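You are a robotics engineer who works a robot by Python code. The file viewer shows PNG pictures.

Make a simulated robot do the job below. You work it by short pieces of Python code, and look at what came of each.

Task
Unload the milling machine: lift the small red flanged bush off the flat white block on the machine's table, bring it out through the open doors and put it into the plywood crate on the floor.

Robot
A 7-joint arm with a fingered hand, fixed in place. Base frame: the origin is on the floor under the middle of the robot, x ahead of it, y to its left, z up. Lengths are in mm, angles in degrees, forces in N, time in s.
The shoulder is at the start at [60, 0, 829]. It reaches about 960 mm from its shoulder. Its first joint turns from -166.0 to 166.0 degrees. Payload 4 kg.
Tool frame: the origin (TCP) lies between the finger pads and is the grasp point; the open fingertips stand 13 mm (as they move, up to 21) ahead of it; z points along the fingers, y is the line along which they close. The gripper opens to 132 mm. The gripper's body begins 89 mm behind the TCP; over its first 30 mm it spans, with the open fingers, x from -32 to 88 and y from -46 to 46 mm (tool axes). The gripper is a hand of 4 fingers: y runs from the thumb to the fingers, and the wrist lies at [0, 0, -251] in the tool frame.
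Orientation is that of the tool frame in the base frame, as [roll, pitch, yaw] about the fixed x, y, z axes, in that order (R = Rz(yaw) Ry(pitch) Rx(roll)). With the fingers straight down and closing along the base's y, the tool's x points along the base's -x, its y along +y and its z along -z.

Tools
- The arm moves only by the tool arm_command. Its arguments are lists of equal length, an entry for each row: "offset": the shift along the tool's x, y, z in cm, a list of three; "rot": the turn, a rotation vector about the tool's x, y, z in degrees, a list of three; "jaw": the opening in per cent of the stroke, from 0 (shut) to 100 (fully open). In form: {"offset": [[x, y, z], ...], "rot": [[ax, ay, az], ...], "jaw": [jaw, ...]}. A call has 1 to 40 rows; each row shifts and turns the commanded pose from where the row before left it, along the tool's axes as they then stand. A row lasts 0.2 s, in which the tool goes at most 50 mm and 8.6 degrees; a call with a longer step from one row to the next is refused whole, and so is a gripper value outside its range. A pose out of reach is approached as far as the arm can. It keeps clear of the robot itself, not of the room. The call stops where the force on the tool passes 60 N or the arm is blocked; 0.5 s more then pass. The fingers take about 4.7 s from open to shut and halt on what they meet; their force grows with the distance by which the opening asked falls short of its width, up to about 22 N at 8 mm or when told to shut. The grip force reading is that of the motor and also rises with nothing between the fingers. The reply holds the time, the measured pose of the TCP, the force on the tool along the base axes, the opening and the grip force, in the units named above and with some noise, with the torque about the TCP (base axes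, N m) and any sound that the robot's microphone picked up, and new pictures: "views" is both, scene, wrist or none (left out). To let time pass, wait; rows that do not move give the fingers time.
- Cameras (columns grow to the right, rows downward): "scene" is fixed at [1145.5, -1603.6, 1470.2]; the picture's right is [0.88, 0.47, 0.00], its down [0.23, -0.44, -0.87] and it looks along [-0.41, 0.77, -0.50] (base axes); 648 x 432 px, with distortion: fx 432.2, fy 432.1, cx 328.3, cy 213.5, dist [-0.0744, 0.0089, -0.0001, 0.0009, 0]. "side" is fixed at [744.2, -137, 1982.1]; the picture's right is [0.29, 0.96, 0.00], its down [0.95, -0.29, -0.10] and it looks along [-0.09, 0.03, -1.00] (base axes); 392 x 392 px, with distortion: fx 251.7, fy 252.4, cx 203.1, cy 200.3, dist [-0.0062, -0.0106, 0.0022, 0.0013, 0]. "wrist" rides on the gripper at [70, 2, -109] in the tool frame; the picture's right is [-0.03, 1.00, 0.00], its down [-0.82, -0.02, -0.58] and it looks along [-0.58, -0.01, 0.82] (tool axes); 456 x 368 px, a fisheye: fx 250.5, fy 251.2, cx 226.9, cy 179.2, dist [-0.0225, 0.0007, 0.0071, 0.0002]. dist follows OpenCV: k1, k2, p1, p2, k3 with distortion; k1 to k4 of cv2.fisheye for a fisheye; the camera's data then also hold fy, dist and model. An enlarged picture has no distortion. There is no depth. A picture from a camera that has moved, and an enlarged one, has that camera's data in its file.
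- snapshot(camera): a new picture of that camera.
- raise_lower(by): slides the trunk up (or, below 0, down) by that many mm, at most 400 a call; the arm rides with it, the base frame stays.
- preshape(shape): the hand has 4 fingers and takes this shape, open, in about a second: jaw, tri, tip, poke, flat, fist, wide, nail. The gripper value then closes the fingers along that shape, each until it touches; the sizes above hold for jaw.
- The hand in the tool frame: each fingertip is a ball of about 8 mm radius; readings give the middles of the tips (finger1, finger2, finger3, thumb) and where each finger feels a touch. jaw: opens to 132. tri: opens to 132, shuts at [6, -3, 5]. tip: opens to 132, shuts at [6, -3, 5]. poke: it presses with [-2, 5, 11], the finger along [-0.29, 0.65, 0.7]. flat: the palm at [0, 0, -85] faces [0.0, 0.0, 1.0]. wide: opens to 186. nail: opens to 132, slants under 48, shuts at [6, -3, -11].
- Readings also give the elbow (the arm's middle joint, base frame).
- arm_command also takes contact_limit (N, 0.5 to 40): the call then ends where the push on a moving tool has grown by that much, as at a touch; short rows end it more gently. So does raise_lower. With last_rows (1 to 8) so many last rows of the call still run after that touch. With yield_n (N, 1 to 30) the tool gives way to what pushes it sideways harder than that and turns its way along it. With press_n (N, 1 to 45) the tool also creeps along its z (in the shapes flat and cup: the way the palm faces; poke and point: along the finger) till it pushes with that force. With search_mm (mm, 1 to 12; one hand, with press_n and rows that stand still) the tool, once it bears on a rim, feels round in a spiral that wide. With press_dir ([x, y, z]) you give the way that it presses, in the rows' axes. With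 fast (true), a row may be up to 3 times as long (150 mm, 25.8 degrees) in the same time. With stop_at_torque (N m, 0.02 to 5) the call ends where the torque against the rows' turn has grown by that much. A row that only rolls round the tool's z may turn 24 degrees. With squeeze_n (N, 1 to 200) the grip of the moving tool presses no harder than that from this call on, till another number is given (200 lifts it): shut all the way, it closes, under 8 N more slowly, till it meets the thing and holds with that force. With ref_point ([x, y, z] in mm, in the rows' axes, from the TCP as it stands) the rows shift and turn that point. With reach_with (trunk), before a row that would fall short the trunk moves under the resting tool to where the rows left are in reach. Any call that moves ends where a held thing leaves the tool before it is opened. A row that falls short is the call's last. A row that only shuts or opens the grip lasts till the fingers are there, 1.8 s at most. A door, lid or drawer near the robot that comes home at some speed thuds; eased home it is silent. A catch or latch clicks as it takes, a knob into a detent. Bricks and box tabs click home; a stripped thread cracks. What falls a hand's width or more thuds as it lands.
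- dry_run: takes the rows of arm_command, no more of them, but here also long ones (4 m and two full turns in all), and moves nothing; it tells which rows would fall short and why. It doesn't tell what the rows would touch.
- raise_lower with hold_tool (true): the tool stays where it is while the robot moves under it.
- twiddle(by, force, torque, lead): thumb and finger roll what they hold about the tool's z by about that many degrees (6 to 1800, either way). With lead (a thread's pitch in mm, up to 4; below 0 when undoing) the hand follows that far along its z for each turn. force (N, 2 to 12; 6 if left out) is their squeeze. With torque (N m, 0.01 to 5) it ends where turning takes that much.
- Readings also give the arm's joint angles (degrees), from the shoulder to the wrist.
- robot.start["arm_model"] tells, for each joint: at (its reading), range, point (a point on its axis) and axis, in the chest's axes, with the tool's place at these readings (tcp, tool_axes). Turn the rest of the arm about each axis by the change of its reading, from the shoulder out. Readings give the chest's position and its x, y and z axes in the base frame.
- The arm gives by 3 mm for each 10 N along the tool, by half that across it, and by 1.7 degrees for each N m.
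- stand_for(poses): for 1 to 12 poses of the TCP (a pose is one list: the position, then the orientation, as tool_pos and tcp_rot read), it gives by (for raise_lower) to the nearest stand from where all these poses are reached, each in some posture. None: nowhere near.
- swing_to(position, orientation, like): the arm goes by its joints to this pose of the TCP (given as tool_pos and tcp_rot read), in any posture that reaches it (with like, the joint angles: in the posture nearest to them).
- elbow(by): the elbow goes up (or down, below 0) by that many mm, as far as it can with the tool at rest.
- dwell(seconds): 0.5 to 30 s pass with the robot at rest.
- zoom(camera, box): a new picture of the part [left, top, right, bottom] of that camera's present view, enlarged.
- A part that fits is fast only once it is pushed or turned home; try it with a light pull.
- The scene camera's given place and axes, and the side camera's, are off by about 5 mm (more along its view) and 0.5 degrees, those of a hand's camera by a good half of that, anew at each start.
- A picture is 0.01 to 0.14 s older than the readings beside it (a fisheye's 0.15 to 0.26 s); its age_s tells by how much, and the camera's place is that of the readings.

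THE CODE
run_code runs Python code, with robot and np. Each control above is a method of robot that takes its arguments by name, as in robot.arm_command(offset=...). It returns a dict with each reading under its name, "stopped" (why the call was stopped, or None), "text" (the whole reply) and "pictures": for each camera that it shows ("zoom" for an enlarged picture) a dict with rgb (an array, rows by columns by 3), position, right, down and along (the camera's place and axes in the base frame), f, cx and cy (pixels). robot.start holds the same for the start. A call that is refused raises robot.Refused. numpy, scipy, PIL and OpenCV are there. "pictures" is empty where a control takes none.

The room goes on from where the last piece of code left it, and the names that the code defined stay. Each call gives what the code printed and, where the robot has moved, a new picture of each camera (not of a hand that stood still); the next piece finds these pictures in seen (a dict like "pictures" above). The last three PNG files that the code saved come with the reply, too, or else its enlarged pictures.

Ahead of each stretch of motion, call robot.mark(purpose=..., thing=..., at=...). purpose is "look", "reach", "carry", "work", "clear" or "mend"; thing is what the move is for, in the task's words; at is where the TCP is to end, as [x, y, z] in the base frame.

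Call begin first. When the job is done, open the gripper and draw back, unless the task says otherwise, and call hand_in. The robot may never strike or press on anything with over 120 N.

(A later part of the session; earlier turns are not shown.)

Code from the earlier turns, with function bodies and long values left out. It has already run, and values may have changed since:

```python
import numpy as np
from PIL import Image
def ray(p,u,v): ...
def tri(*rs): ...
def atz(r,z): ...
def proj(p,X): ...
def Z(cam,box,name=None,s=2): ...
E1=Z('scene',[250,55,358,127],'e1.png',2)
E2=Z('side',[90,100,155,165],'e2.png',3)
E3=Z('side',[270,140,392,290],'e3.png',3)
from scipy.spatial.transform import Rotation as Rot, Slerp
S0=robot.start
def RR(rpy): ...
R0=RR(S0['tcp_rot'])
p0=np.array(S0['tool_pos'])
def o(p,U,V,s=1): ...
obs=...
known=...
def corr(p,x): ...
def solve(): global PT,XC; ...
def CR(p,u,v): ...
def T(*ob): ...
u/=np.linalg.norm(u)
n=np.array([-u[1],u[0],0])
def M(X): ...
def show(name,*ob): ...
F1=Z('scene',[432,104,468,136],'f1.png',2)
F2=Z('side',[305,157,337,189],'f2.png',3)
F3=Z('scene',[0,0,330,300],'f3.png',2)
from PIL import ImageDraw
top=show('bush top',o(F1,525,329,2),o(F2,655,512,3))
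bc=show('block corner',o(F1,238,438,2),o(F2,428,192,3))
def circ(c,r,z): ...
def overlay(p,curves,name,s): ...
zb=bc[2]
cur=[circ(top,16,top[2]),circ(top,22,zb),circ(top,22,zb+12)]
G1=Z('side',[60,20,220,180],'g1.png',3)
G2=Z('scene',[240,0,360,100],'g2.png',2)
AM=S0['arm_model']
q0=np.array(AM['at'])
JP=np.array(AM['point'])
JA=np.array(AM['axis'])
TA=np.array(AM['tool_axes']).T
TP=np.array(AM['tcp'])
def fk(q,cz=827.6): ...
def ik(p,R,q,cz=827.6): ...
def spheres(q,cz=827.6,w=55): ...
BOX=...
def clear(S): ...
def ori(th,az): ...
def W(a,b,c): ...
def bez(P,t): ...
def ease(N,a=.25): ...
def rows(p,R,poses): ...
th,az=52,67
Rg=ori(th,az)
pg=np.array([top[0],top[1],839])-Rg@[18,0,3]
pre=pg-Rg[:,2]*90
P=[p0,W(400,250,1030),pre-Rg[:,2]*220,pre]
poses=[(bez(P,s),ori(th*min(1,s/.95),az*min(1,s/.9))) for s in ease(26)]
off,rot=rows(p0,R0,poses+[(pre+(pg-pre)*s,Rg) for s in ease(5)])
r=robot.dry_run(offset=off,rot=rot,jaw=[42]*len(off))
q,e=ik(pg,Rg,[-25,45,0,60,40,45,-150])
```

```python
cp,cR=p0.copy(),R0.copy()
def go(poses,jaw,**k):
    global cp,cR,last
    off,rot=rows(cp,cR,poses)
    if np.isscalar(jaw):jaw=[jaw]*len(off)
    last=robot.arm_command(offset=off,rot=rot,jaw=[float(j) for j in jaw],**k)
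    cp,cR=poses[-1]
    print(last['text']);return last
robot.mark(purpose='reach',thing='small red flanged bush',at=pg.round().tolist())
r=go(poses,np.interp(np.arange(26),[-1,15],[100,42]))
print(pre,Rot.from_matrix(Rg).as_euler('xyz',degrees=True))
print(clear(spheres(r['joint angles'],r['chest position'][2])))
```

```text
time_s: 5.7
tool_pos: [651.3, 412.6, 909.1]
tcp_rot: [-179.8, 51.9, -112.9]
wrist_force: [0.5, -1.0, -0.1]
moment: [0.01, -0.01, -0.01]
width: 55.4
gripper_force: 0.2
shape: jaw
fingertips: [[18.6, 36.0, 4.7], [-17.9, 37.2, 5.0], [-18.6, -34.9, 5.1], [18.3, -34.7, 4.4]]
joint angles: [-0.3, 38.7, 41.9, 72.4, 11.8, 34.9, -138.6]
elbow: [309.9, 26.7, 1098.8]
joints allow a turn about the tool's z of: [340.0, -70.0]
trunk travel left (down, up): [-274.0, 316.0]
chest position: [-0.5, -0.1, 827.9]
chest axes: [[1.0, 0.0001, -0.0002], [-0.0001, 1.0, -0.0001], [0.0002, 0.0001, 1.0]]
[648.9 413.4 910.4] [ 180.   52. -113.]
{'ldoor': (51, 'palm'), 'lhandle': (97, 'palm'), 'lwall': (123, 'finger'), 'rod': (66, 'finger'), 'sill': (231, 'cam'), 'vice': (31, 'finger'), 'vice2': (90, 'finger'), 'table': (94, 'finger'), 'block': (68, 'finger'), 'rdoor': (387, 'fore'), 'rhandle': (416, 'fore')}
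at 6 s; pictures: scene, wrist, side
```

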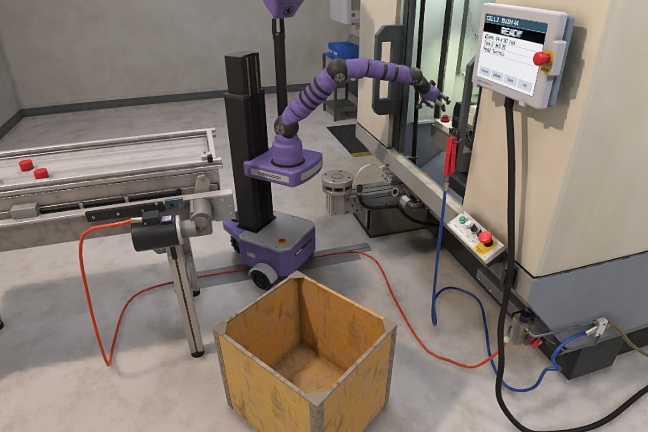

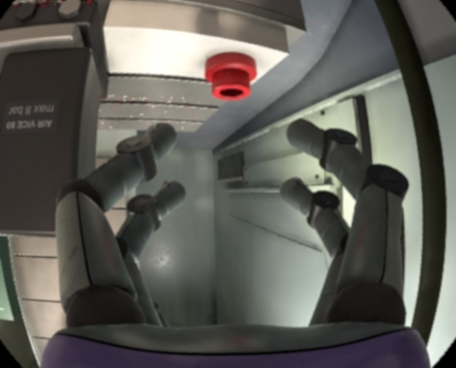

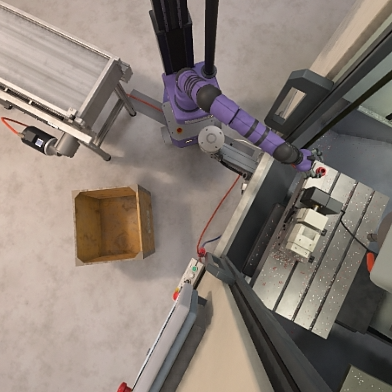

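```python
H1=Z('wrist',[130,20,330,180]);H1['cam']='wrist';H1['Rt']=RR(last['tcp_rot'])
H2=Z('side',[285,135,345,195]);H2['cam']='side'
H3=Z('scene',[400,70,472,135]);H3['cam']='scene'
tp=np.array(last['fingertips'])@RR(last['tcp_rot']).T+last['tool_pos'];print(tp)
cur=[circ(top,16,top[2]),circ(top,22,zb+.5),circ(top,22,zb+12)]
for p,nm,s in((H1,'h1.png',3),(H2,'h2.png',3),(H3,'h3.png',2)):overlay(p,cur+[[a] for a in tp],nm,s)
print(robot.snapshot(camera='wrist')['text'])
```

```text
[[615.2 419.5 891.5]
 [622.9 441.  920. ]
 [689.5 413.2 920.7]
 [680.2 391.8 892.1]]
taken
at 6 s; pictures: h1.png, h2.png, h3.png
```

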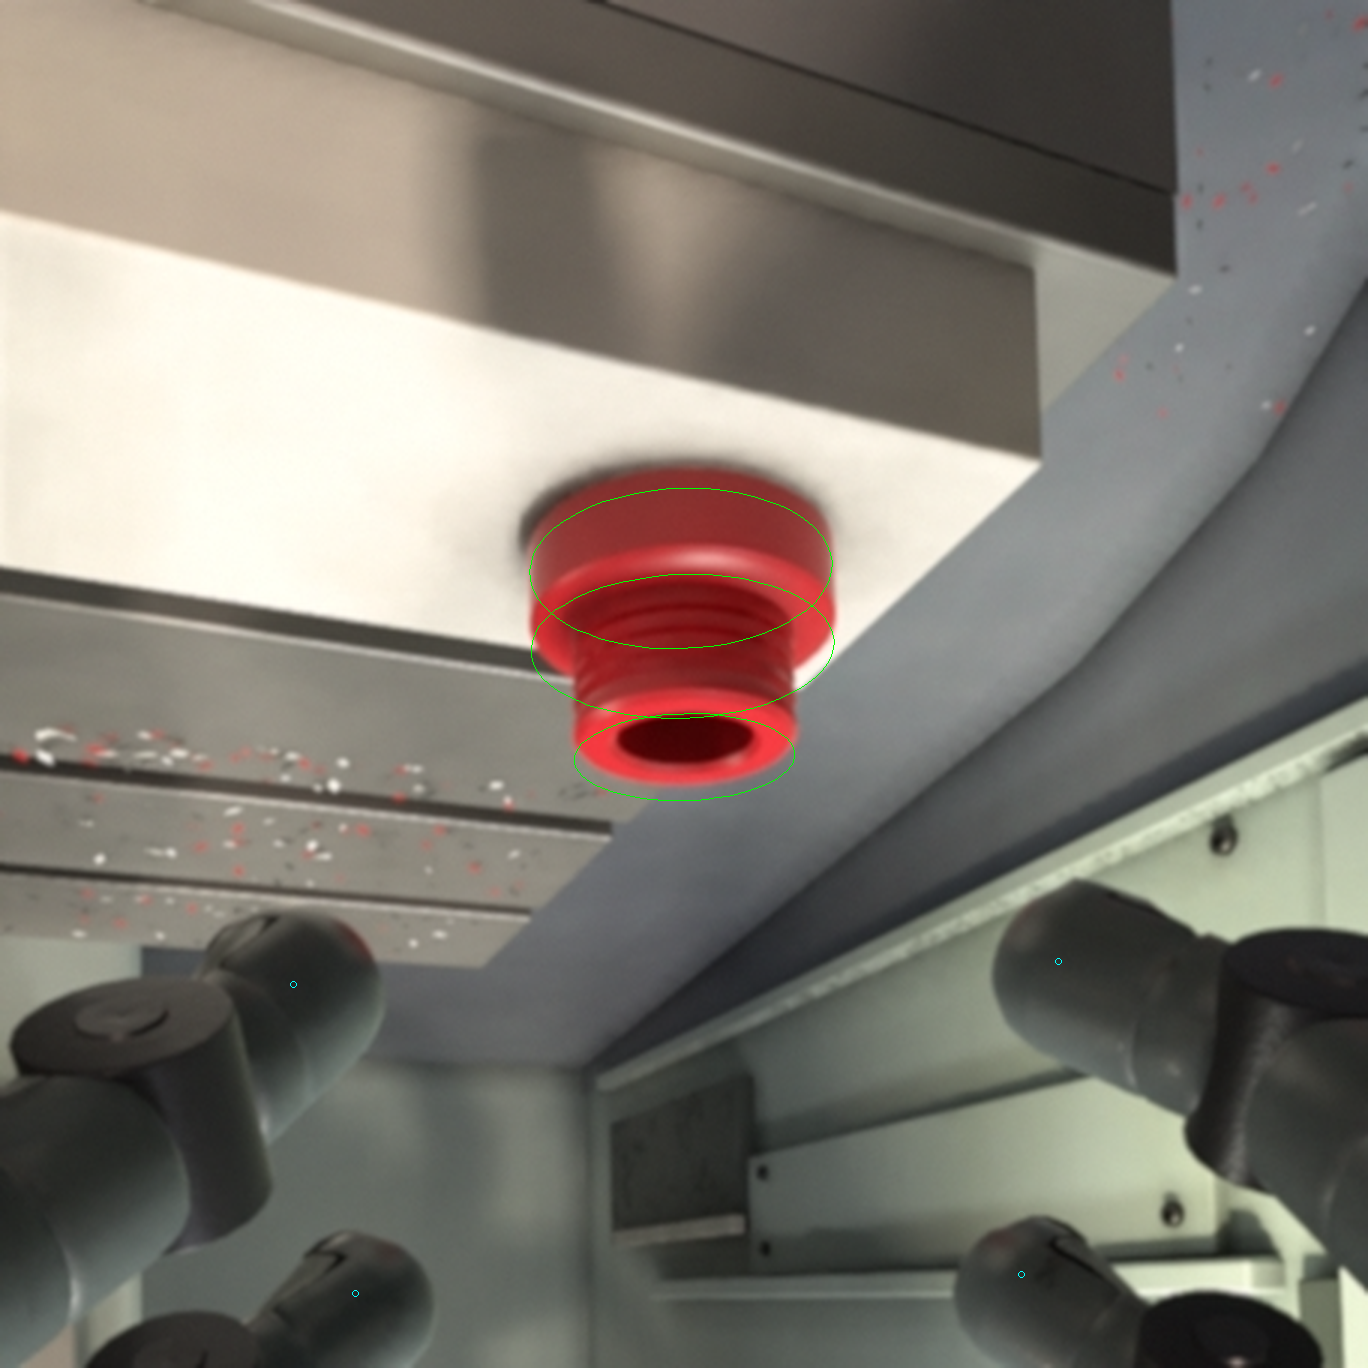

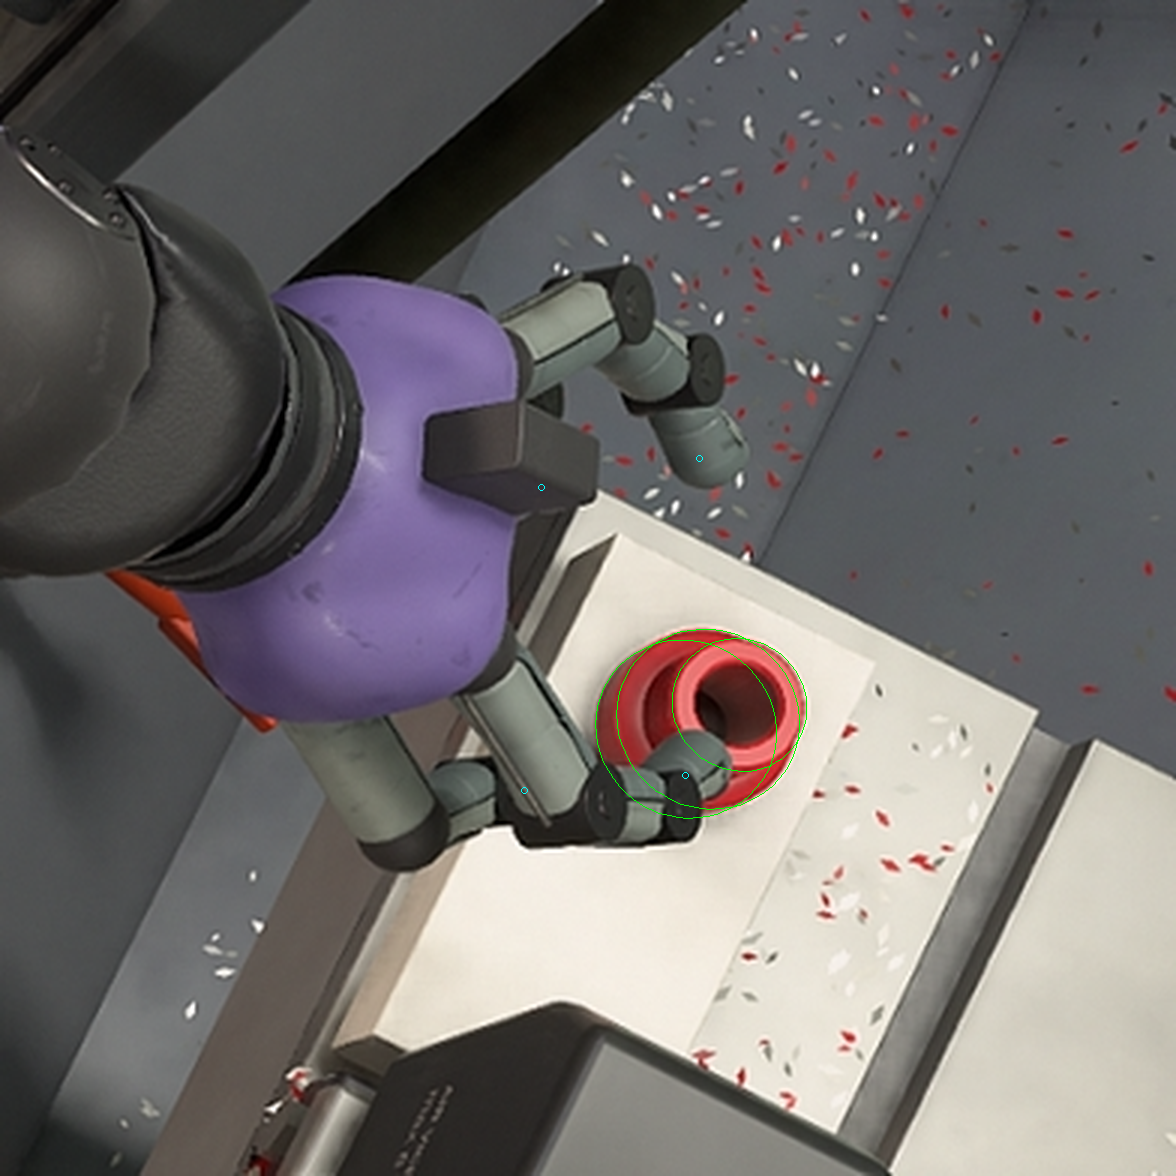

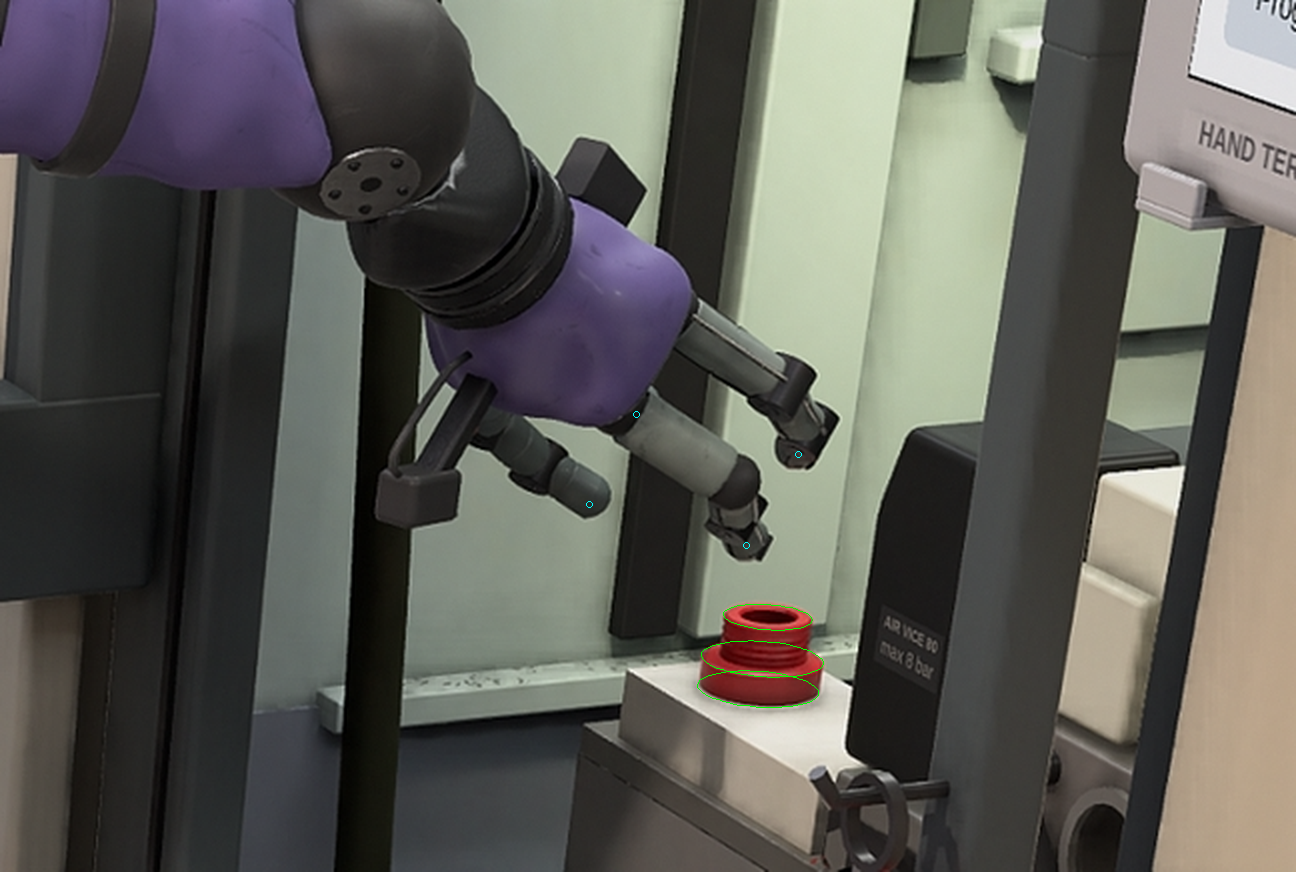

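```python
print('f3 seen',T(o(H3,797,447,2),o(H2,694,766,3)),tp[2])
obs['bush']=[o(F1,525,329,2),o(F2,655,512,3),o(H1,685,739,3)]
obs['blockc']=[o(F1,238,438,2),o(F2,428,192,3),o(H1,1041,461,3)]
obs['blockb']=[o(F1,219,577,2),o(F2,337,244,3),o(H1,1033,268,3)]
obs['tablec']=[o(F1,148,549,2),o(F2,374,99,3),o(H1,1177,276,3)]
known+= [(tp[0],[o(H3,589,496,2),o(H1,1073,965,3)]),(tp[1],[o(H2,709,452,3),o(H1,1017,1290,3)]),(tp[2],[o(H3,797,447,2),o(H2,694,766,3),o(H1,372,1297,3)]),(tp[3],[o(H3,746,538,2),o(H1,305,990,3)])]
solve()
for X,ob in known[4:]: print(X,T(*ob))
a,B,_=fk(last['joint angles'],last['chest position'][2]);print('fk',a,H1['position'],np.array(last['tool_pos'])+RR(last['tcp_rot'])@[70,2,-109])
```

```text
f3 seen (array([688.1, 414.7, 922.8]), [0.013420182042566968, 0.013420182042572792]) [689.5 413.2 920.7]
[[-2.21, 6.04, 1.83, -0.18, 0.27, 0.3], [0.93, 3.72, 4.27, -0.04, -0.13, -0.17], [1.06, -1.68, -0.96, 0.06, 0.08, 0.14]] 10.459860945532725
cr_NW [ 377.1 -451.9  423.2] [0.1 0.2 0.1]
cr_SW [ 294.4 -859.5  423.8] [0.2 0.5 0.6]
cr_SE [ 752.8 -952.3  424.7] [0.1 0.1]
cr_NE [ 835.4 -545.7  421.9] [0.3 0.3 0.3]
green [ 938.8 -240.7  706.2] [0.1 0.1 0.2]
scr1 [ 897.8 -239.   674.1] [0.2 0.1 0.1]
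scr2 [ 932.6 -204.4  708.7] [0.2 0.2 0.2]
scr3 [1050.5 -392.   674.5] [0.2 0.2 0.2]
f1 [238.7  43.6 608.9] [0.3 0.2 0.1]
f2 [284.2 112.  608.8] [0.1 0.  0.1]
f3 [352.5  66.9 608.5] [0.1 0.2 0.2]
f4 [307.2  -1.7 609. ] [0.2 0.2 0.1]
plug [403.3  79.4 571.2] [0.1 0.1 0. ]
pl1 [169.7 -55.6 628.4] [0.2 0.1 0.1]
bush [673.7 469.4 841. ] [0.1 0.2 0.2]
hole_top [ 396.9  286.  1188.7] [0.4 0.4]
hook [ 840.9 -187.1 1002.9] [0.3 0.3]
blockc [623.3 470.7 812.9] [0.4 0.1 0.3]
blockb [623.4 470.1 786.8] [0.  0.2 0.2]
tablec [606.4 481.8 785.9] [0.4 0.1 0.4]
[615.2 419.5 891.5] (array([615. , 418.6, 891.7]), [0.1463594198797197, 0.1463594198794697])
[622.9 441.  920. ] (array([623.7, 440. , 921.4]), [0.7400635968180829, 0.7400635968180654])
[689.5 413.2 920.7] (array([688.5, 413.3, 920.4]), [0.40039362119188504, 0.11730657757469262, 0.33406391041677064])
[680.2 391.8 892.1] (array([679.9, 391.5, 892.2]), [0.30278940769201146, 0.30278940769195745])
fk [650.4 412.5 908.8] [598.9 293.8 921.3] [598.9 294.7 921.3]
at 6 s; pictures: none, as the robot has not moved
```

```python
top=PT['bush'];zb=PT['blockc'][2]
cp=np.array([651.0,412.6,909.0])
pg=np.array([top[0],top[1],835.])-Rg@[18.2,.3,4.8]
robot.mark(purpose='reach',thing='small red flanged bush',at=pg.round().tolist())
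st=cp.copy()
r=go([(st+(pg-st)*s,Rg) for s in ease(6,.35)],np.linspace(42,34,7)[1:])
print(pg)
def look():
    global H1,H2,H3,tp
    H1=Z('wrist',[150,60,310,200]);H1['cam']='wrist';H1['Rt']=RR(last['tcp_rot'])
    H2=Z('side',[285,135,345,195]);H2['cam']='side'
    H3=Z('scene',[420,90,468,132]);H3['cam']='scene'
    tp=np.array(last['fingertips'])@RR(last['tcp_rot']).T+last['tool_pos'];print(tp,(tp[0]+tp[3])/2)
    cur=[circ(top,16,top[2]),circ(top,22,zb+.5),circ(top,22,zb+12)]
    for p,nm,s in((H1,'h1.png',2),(H2,'h2.png',3),(H3,'h3.png',2)):overlay(p,cur+[[a] for a in tp],nm,s)
look()
print(clear(spheres(r['joint angles'],r['chest position'][2])))
```

```text
time_s: 7.4
tool_pos: [676.1, 475.1, 852.5]
tcp_rot: [-179.8, 51.9, -112.9]
wrist_force: [0.7, 1.5, -0.1]
moment: [0.03, -0.01, -0.03]
width: 44.9
gripper_force: 0.0
shape: jaw
fingertips: [[18.2, 29.2, 4.8], [-18.2, 28.5, 5.3], [-17.8, -29.0, 4.4], [17.8, -29.5, 4.3]]
joint angles: [-10.8, 48.9, 37.0, 61.9, 7.2, 32.5, -135.4]
elbow: [346.3, 78.1, 1049.1]
joints allow a turn about the tool's z of: [330.0, -70.0]
trunk travel left (down, up): [-274.0, 316.0]
chest position: [-0.5, 0.0, 827.9]
chest axes: [[1.0, 0.0001, -0.0002], [-0.0001, 1.0, -0.0001], [0.0002, 0.0001, 1.0]]
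[676.8 476.1 852.3]
[[646.3 479.7 835.2]
 [655.9 500.4 863.5]
 [708.4 477.  863.9]
 [700.3 456.5 835.9]] [673.3 468.1 835.5]
{'ldoor': (56, 'fore'), 'lhandle': (90, 'fore'), 'lwall': (122, 'fore'), 'rod': (64, 'finger'), 'sill': (186, 'cam'), 'vice': (34, 'finger'), 'vice2': (99, 'palm'), 'table': (38, 'finger'), 'block': (11, 'finger'), 'rdoor': (413, 'fore'), 'rhandle': (443, 'fore')}
at 7 s; pictures: scene, wrist, side, h1.png, h2.png, h3.png
```

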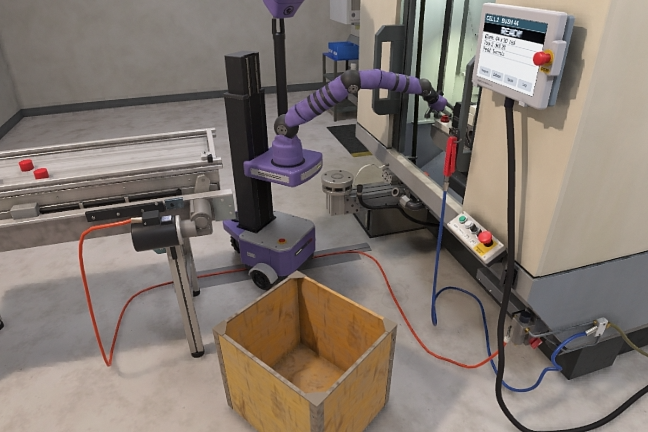

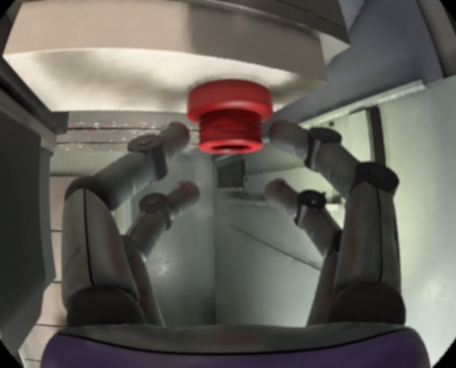

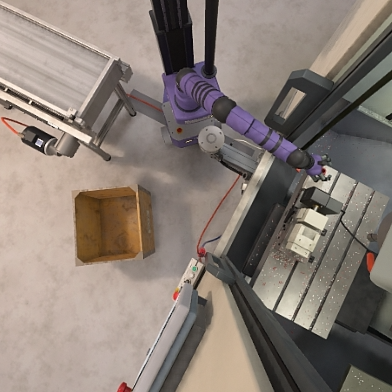

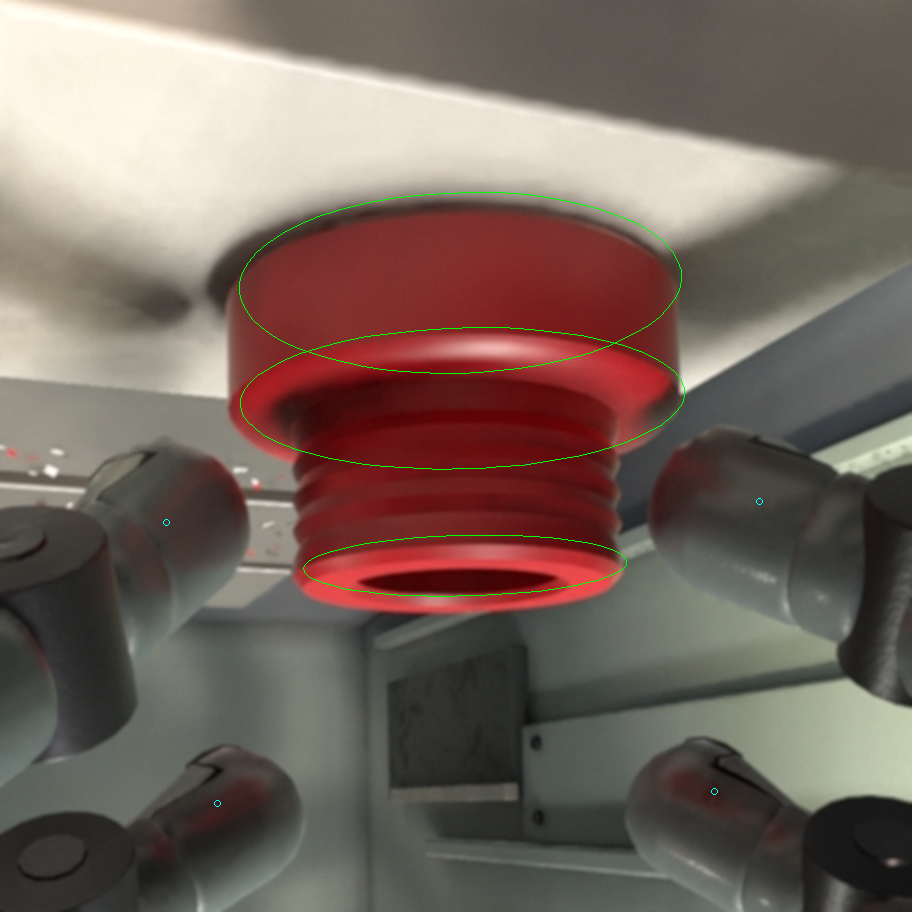

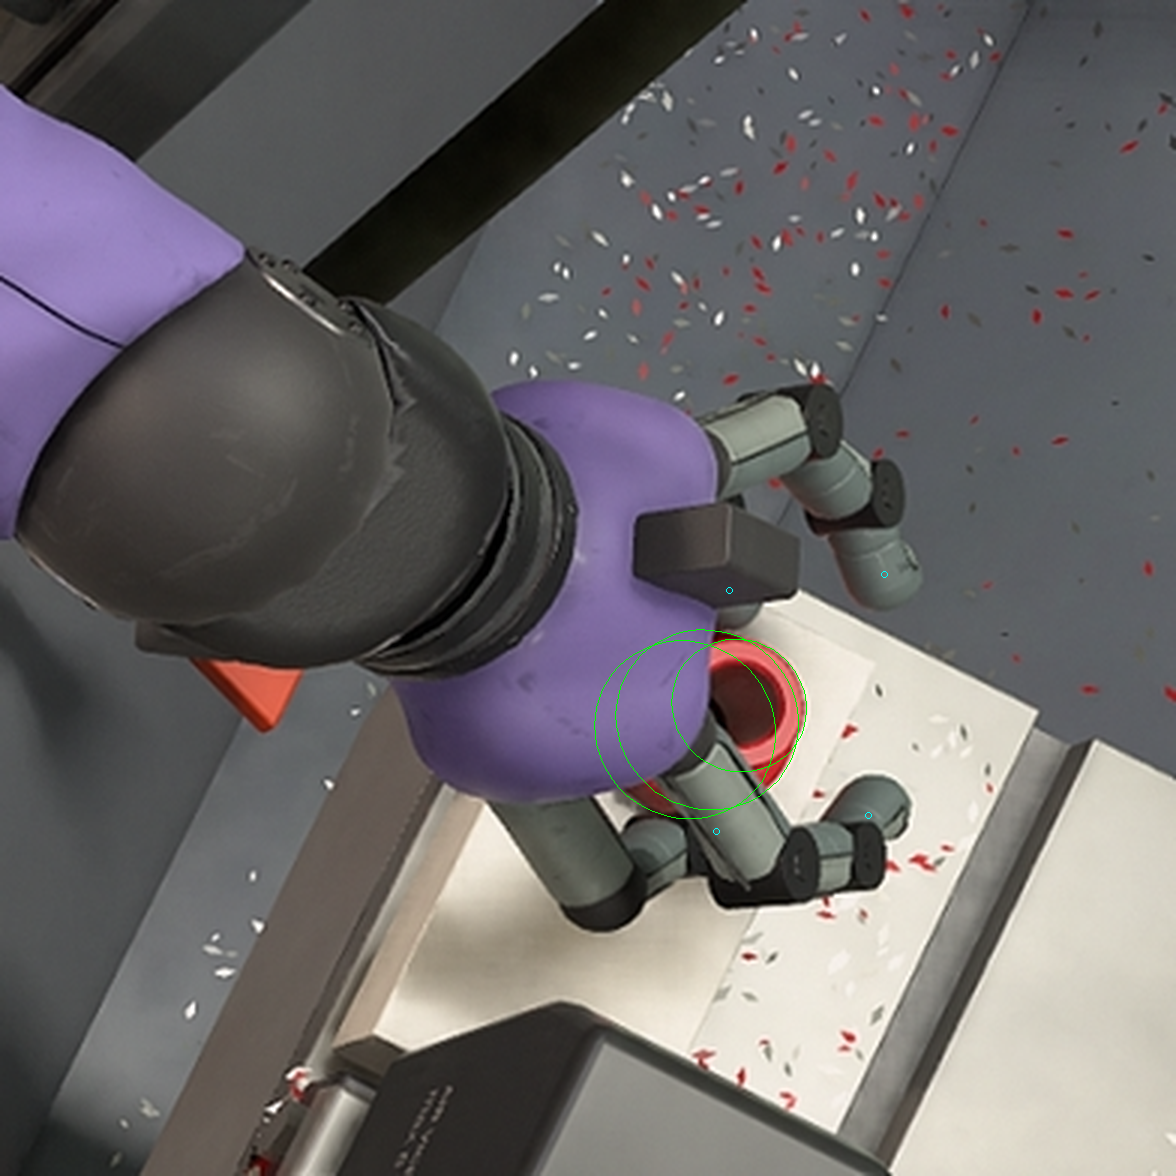

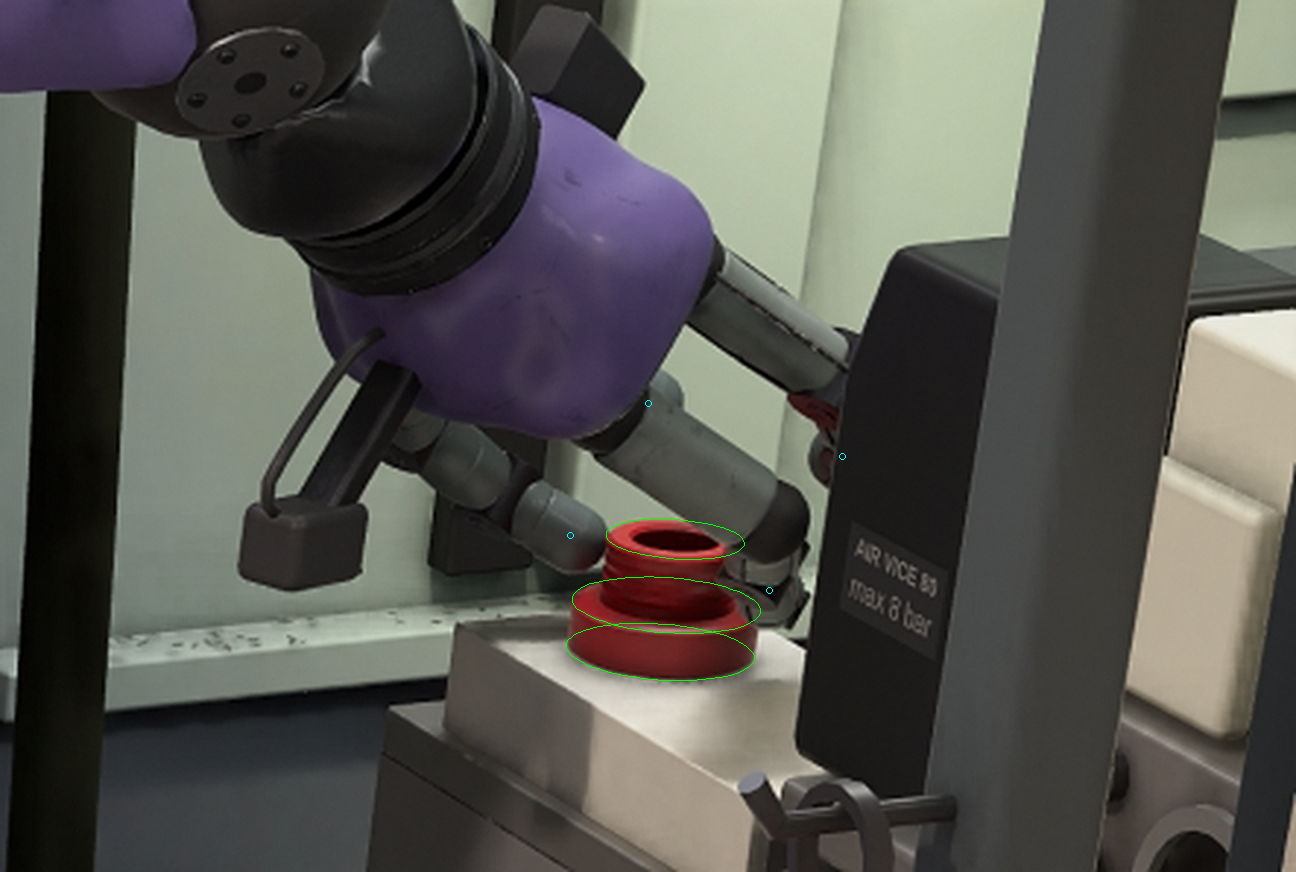

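```python
r=go([(cp,cR)],0,squeeze_n=14)
look()
```

```text
time_s: 9.8
tool_pos: [676.0, 475.0, 852.6]
tcp_rot: [-179.8, 51.9, -112.9]
wrist_force: [0.6, -0.4, 0.0]
mean force: [-0.01, -0.08, 0.15]
moment: [-0.01, -0.04, 0.0]
width: 19.2
gripper_force: 14.0
shape: jaw
fingertips: [[18.1, 20.5, 3.9], [-17.9, 4.8, 4.7], [-18.2, -4.5, 3.4], [18.1, -22.4, 5.0]]
touch: [[18.0, 14.7, 4.6], -, -, [18.2, -17.0, 4.5]]
joint angles: [-10.8, 48.9, 37.0, 62.0, 7.2, 32.5, -135.4]
elbow: [346.3, 78.1, 1049.1]
joints allow a turn about the tool's z of: [330.0, -70.0]
trunk travel left (down, up): [-274.0, 316.0]
chest position: [-0.5, 0.0, 827.9]
chest axes: [[1.0, 0.0001, -0.0002], [-0.0001, 1.0, -0.0001], [0.0002, 0.0001, 1.0]]
[[654.  475.6 835.9]
 [677.3 490.5 863.8]
 [685.6 486.  864.8]
 [693.8 459.6 835.3]] [673.9 467.6 835.6]
at 10 s; pictures: scene, wrist, side, h1.png, h2.png, h3.png
```

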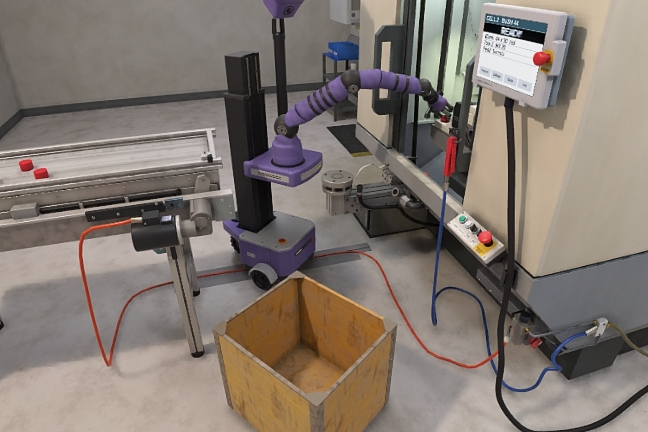

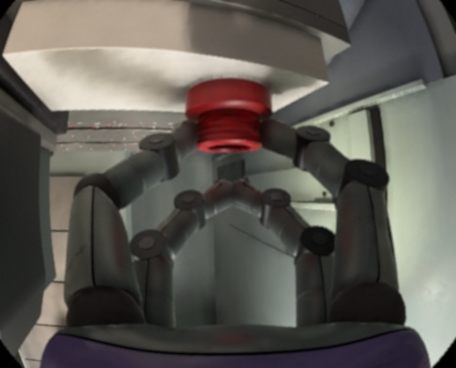

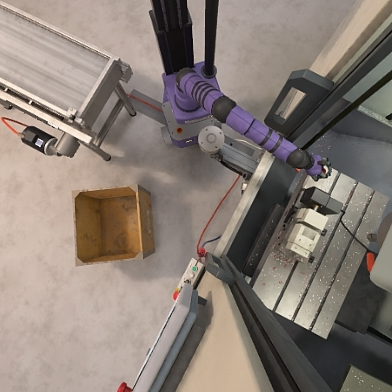

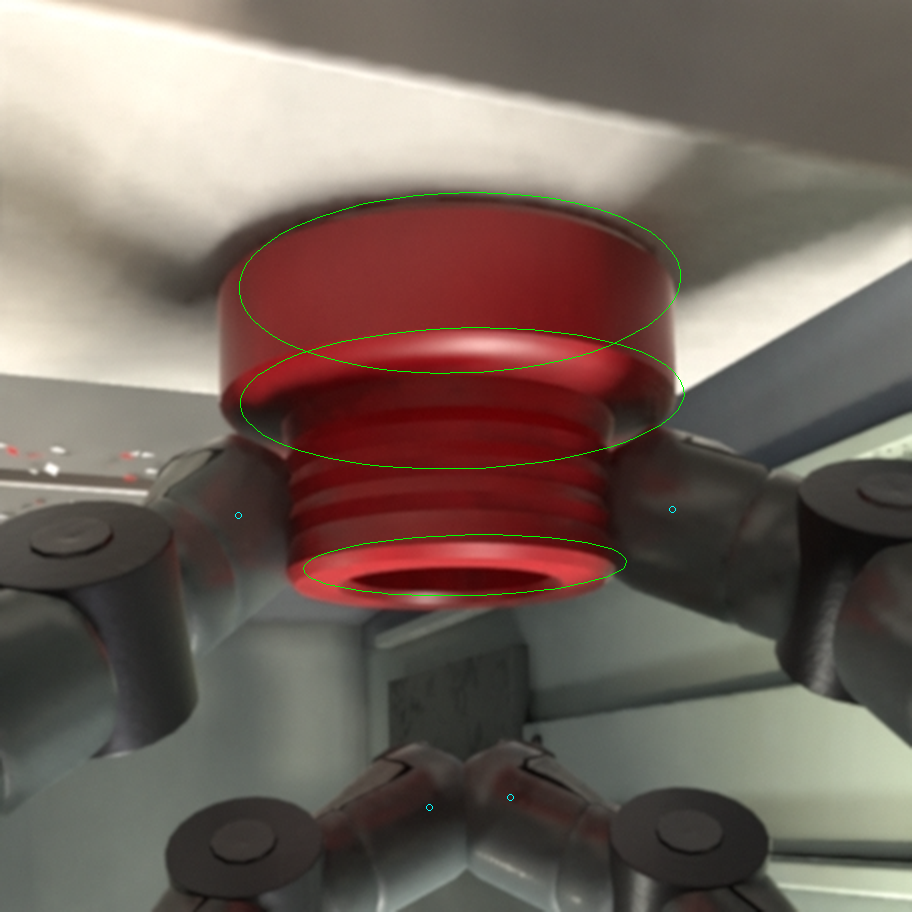

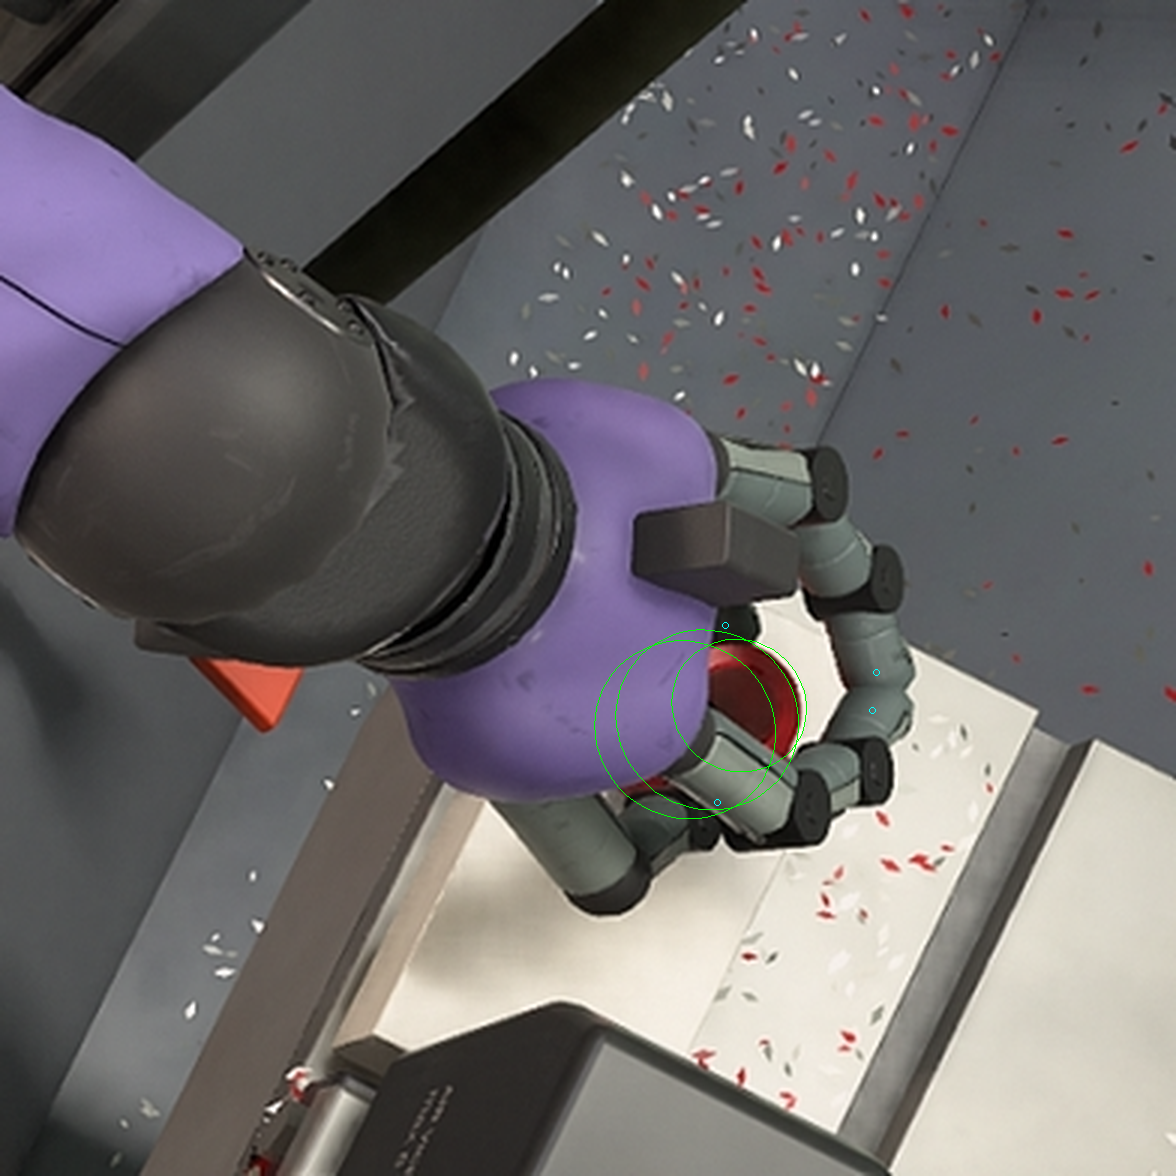

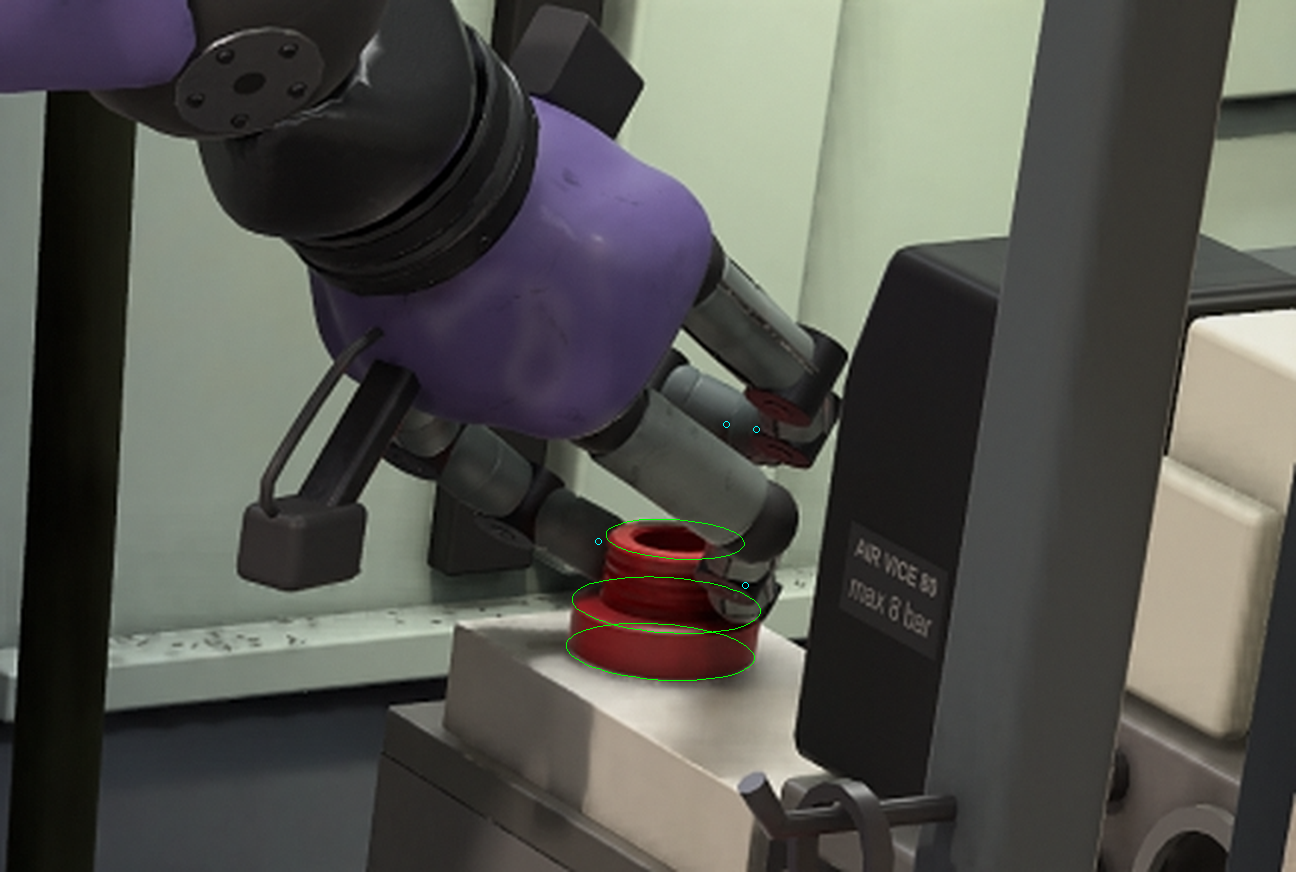

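```python
sh=np.array([60,0,0.])
dv=PT['cr_NW']-sh;dv[2]=0;print('corner r,az',np.linalg.norm(dv),np.degrees(np.arctan2(dv[1],dv[0])));dv/=np.linalg.norm(dv);lv=np.array([-dv[1],dv[0],0])
for nm,a,b in(('bar1',(696,557),(250,866)),('bar2',(700,568),(224,918)),('far',(648,387),(440,285)),('near',(666,469),(180,740))):
    X,e=T(o(F3,*a,2),o(G1,*b,3));print(nm,X,np.array(e),'r',(X-sh)@dv,'lat',(X-sh)@lv)
drop=sh+dv*680+[0,0,200]
robot.mark(purpose='carry',thing='small red flanged bush',at=drop.round().tolist())
st=cp.copy()
r=go([(st+np.array([0,0,30])*s,Rg) for s in ease(4,.4)],0)
look()
```

```text
corner r,az 552.0214000667423 -54.946017799885034
bar1 [ 165.9 -533.6  771. ] [0.5 0.5] r 497.6343242599147 lat -219.7851831800551
bar2 [ 196.  -560.1  773.3] [0.7 0.7] r 536.5914490571831 lat -210.36319109594902
far [-118.6 -279.7  883.6] [0.2 0.2] r 126.39292352088368 lat -306.89992091736394
near [ 123.9 -519.6  881.5] [1.6 1.6] r 462.01208263748026 lat -246.11242504344094
time_s: 10.9
tool_pos: [676.0, 475.1, 882.5]
tcp_rot: [-179.8, 51.9, -112.9]
wrist_force: [0.4, -0.2, -0.1]
moment: [0.0, -0.04, -0.01]
width: 19.2
gripper_force: 14.2
shape: jaw
fingertips: [[18.1, 20.5, 3.9], [-17.9, 4.8, 4.7], [-18.2, -4.5, 3.4], [18.1, -22.4, 5.0]]
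touch: [[18.7, 15.7, 4.8], -, -, [18.6, -17.5, 5.4]]
joint angles: [-11.8, 47.6, 36.3, 58.3, 6.7, 36.6, -133.3]
elbow: [342.8, 79.7, 1054.8]
joints allow a turn about the tool's z of: [330.0, -60.0]
trunk travel left (down, up): [-274.0, 316.0]
chest position: [-0.5, 0.0, 827.9]
chest axes: [[1.0, 0.0001, -0.0002], [-0.0001, 1.0, -0.0001], [0.0002, 0.0001, 1.0]]
[[654.  475.7 865.8]
 [677.3 490.6 893.7]
 [685.6 486.1 894.7]
 [693.8 459.7 865.2]] [673.9 467.7 865.5]
at 11 s; pictures: scene, wrist, side, h1.png, h2.png, h3.png
```

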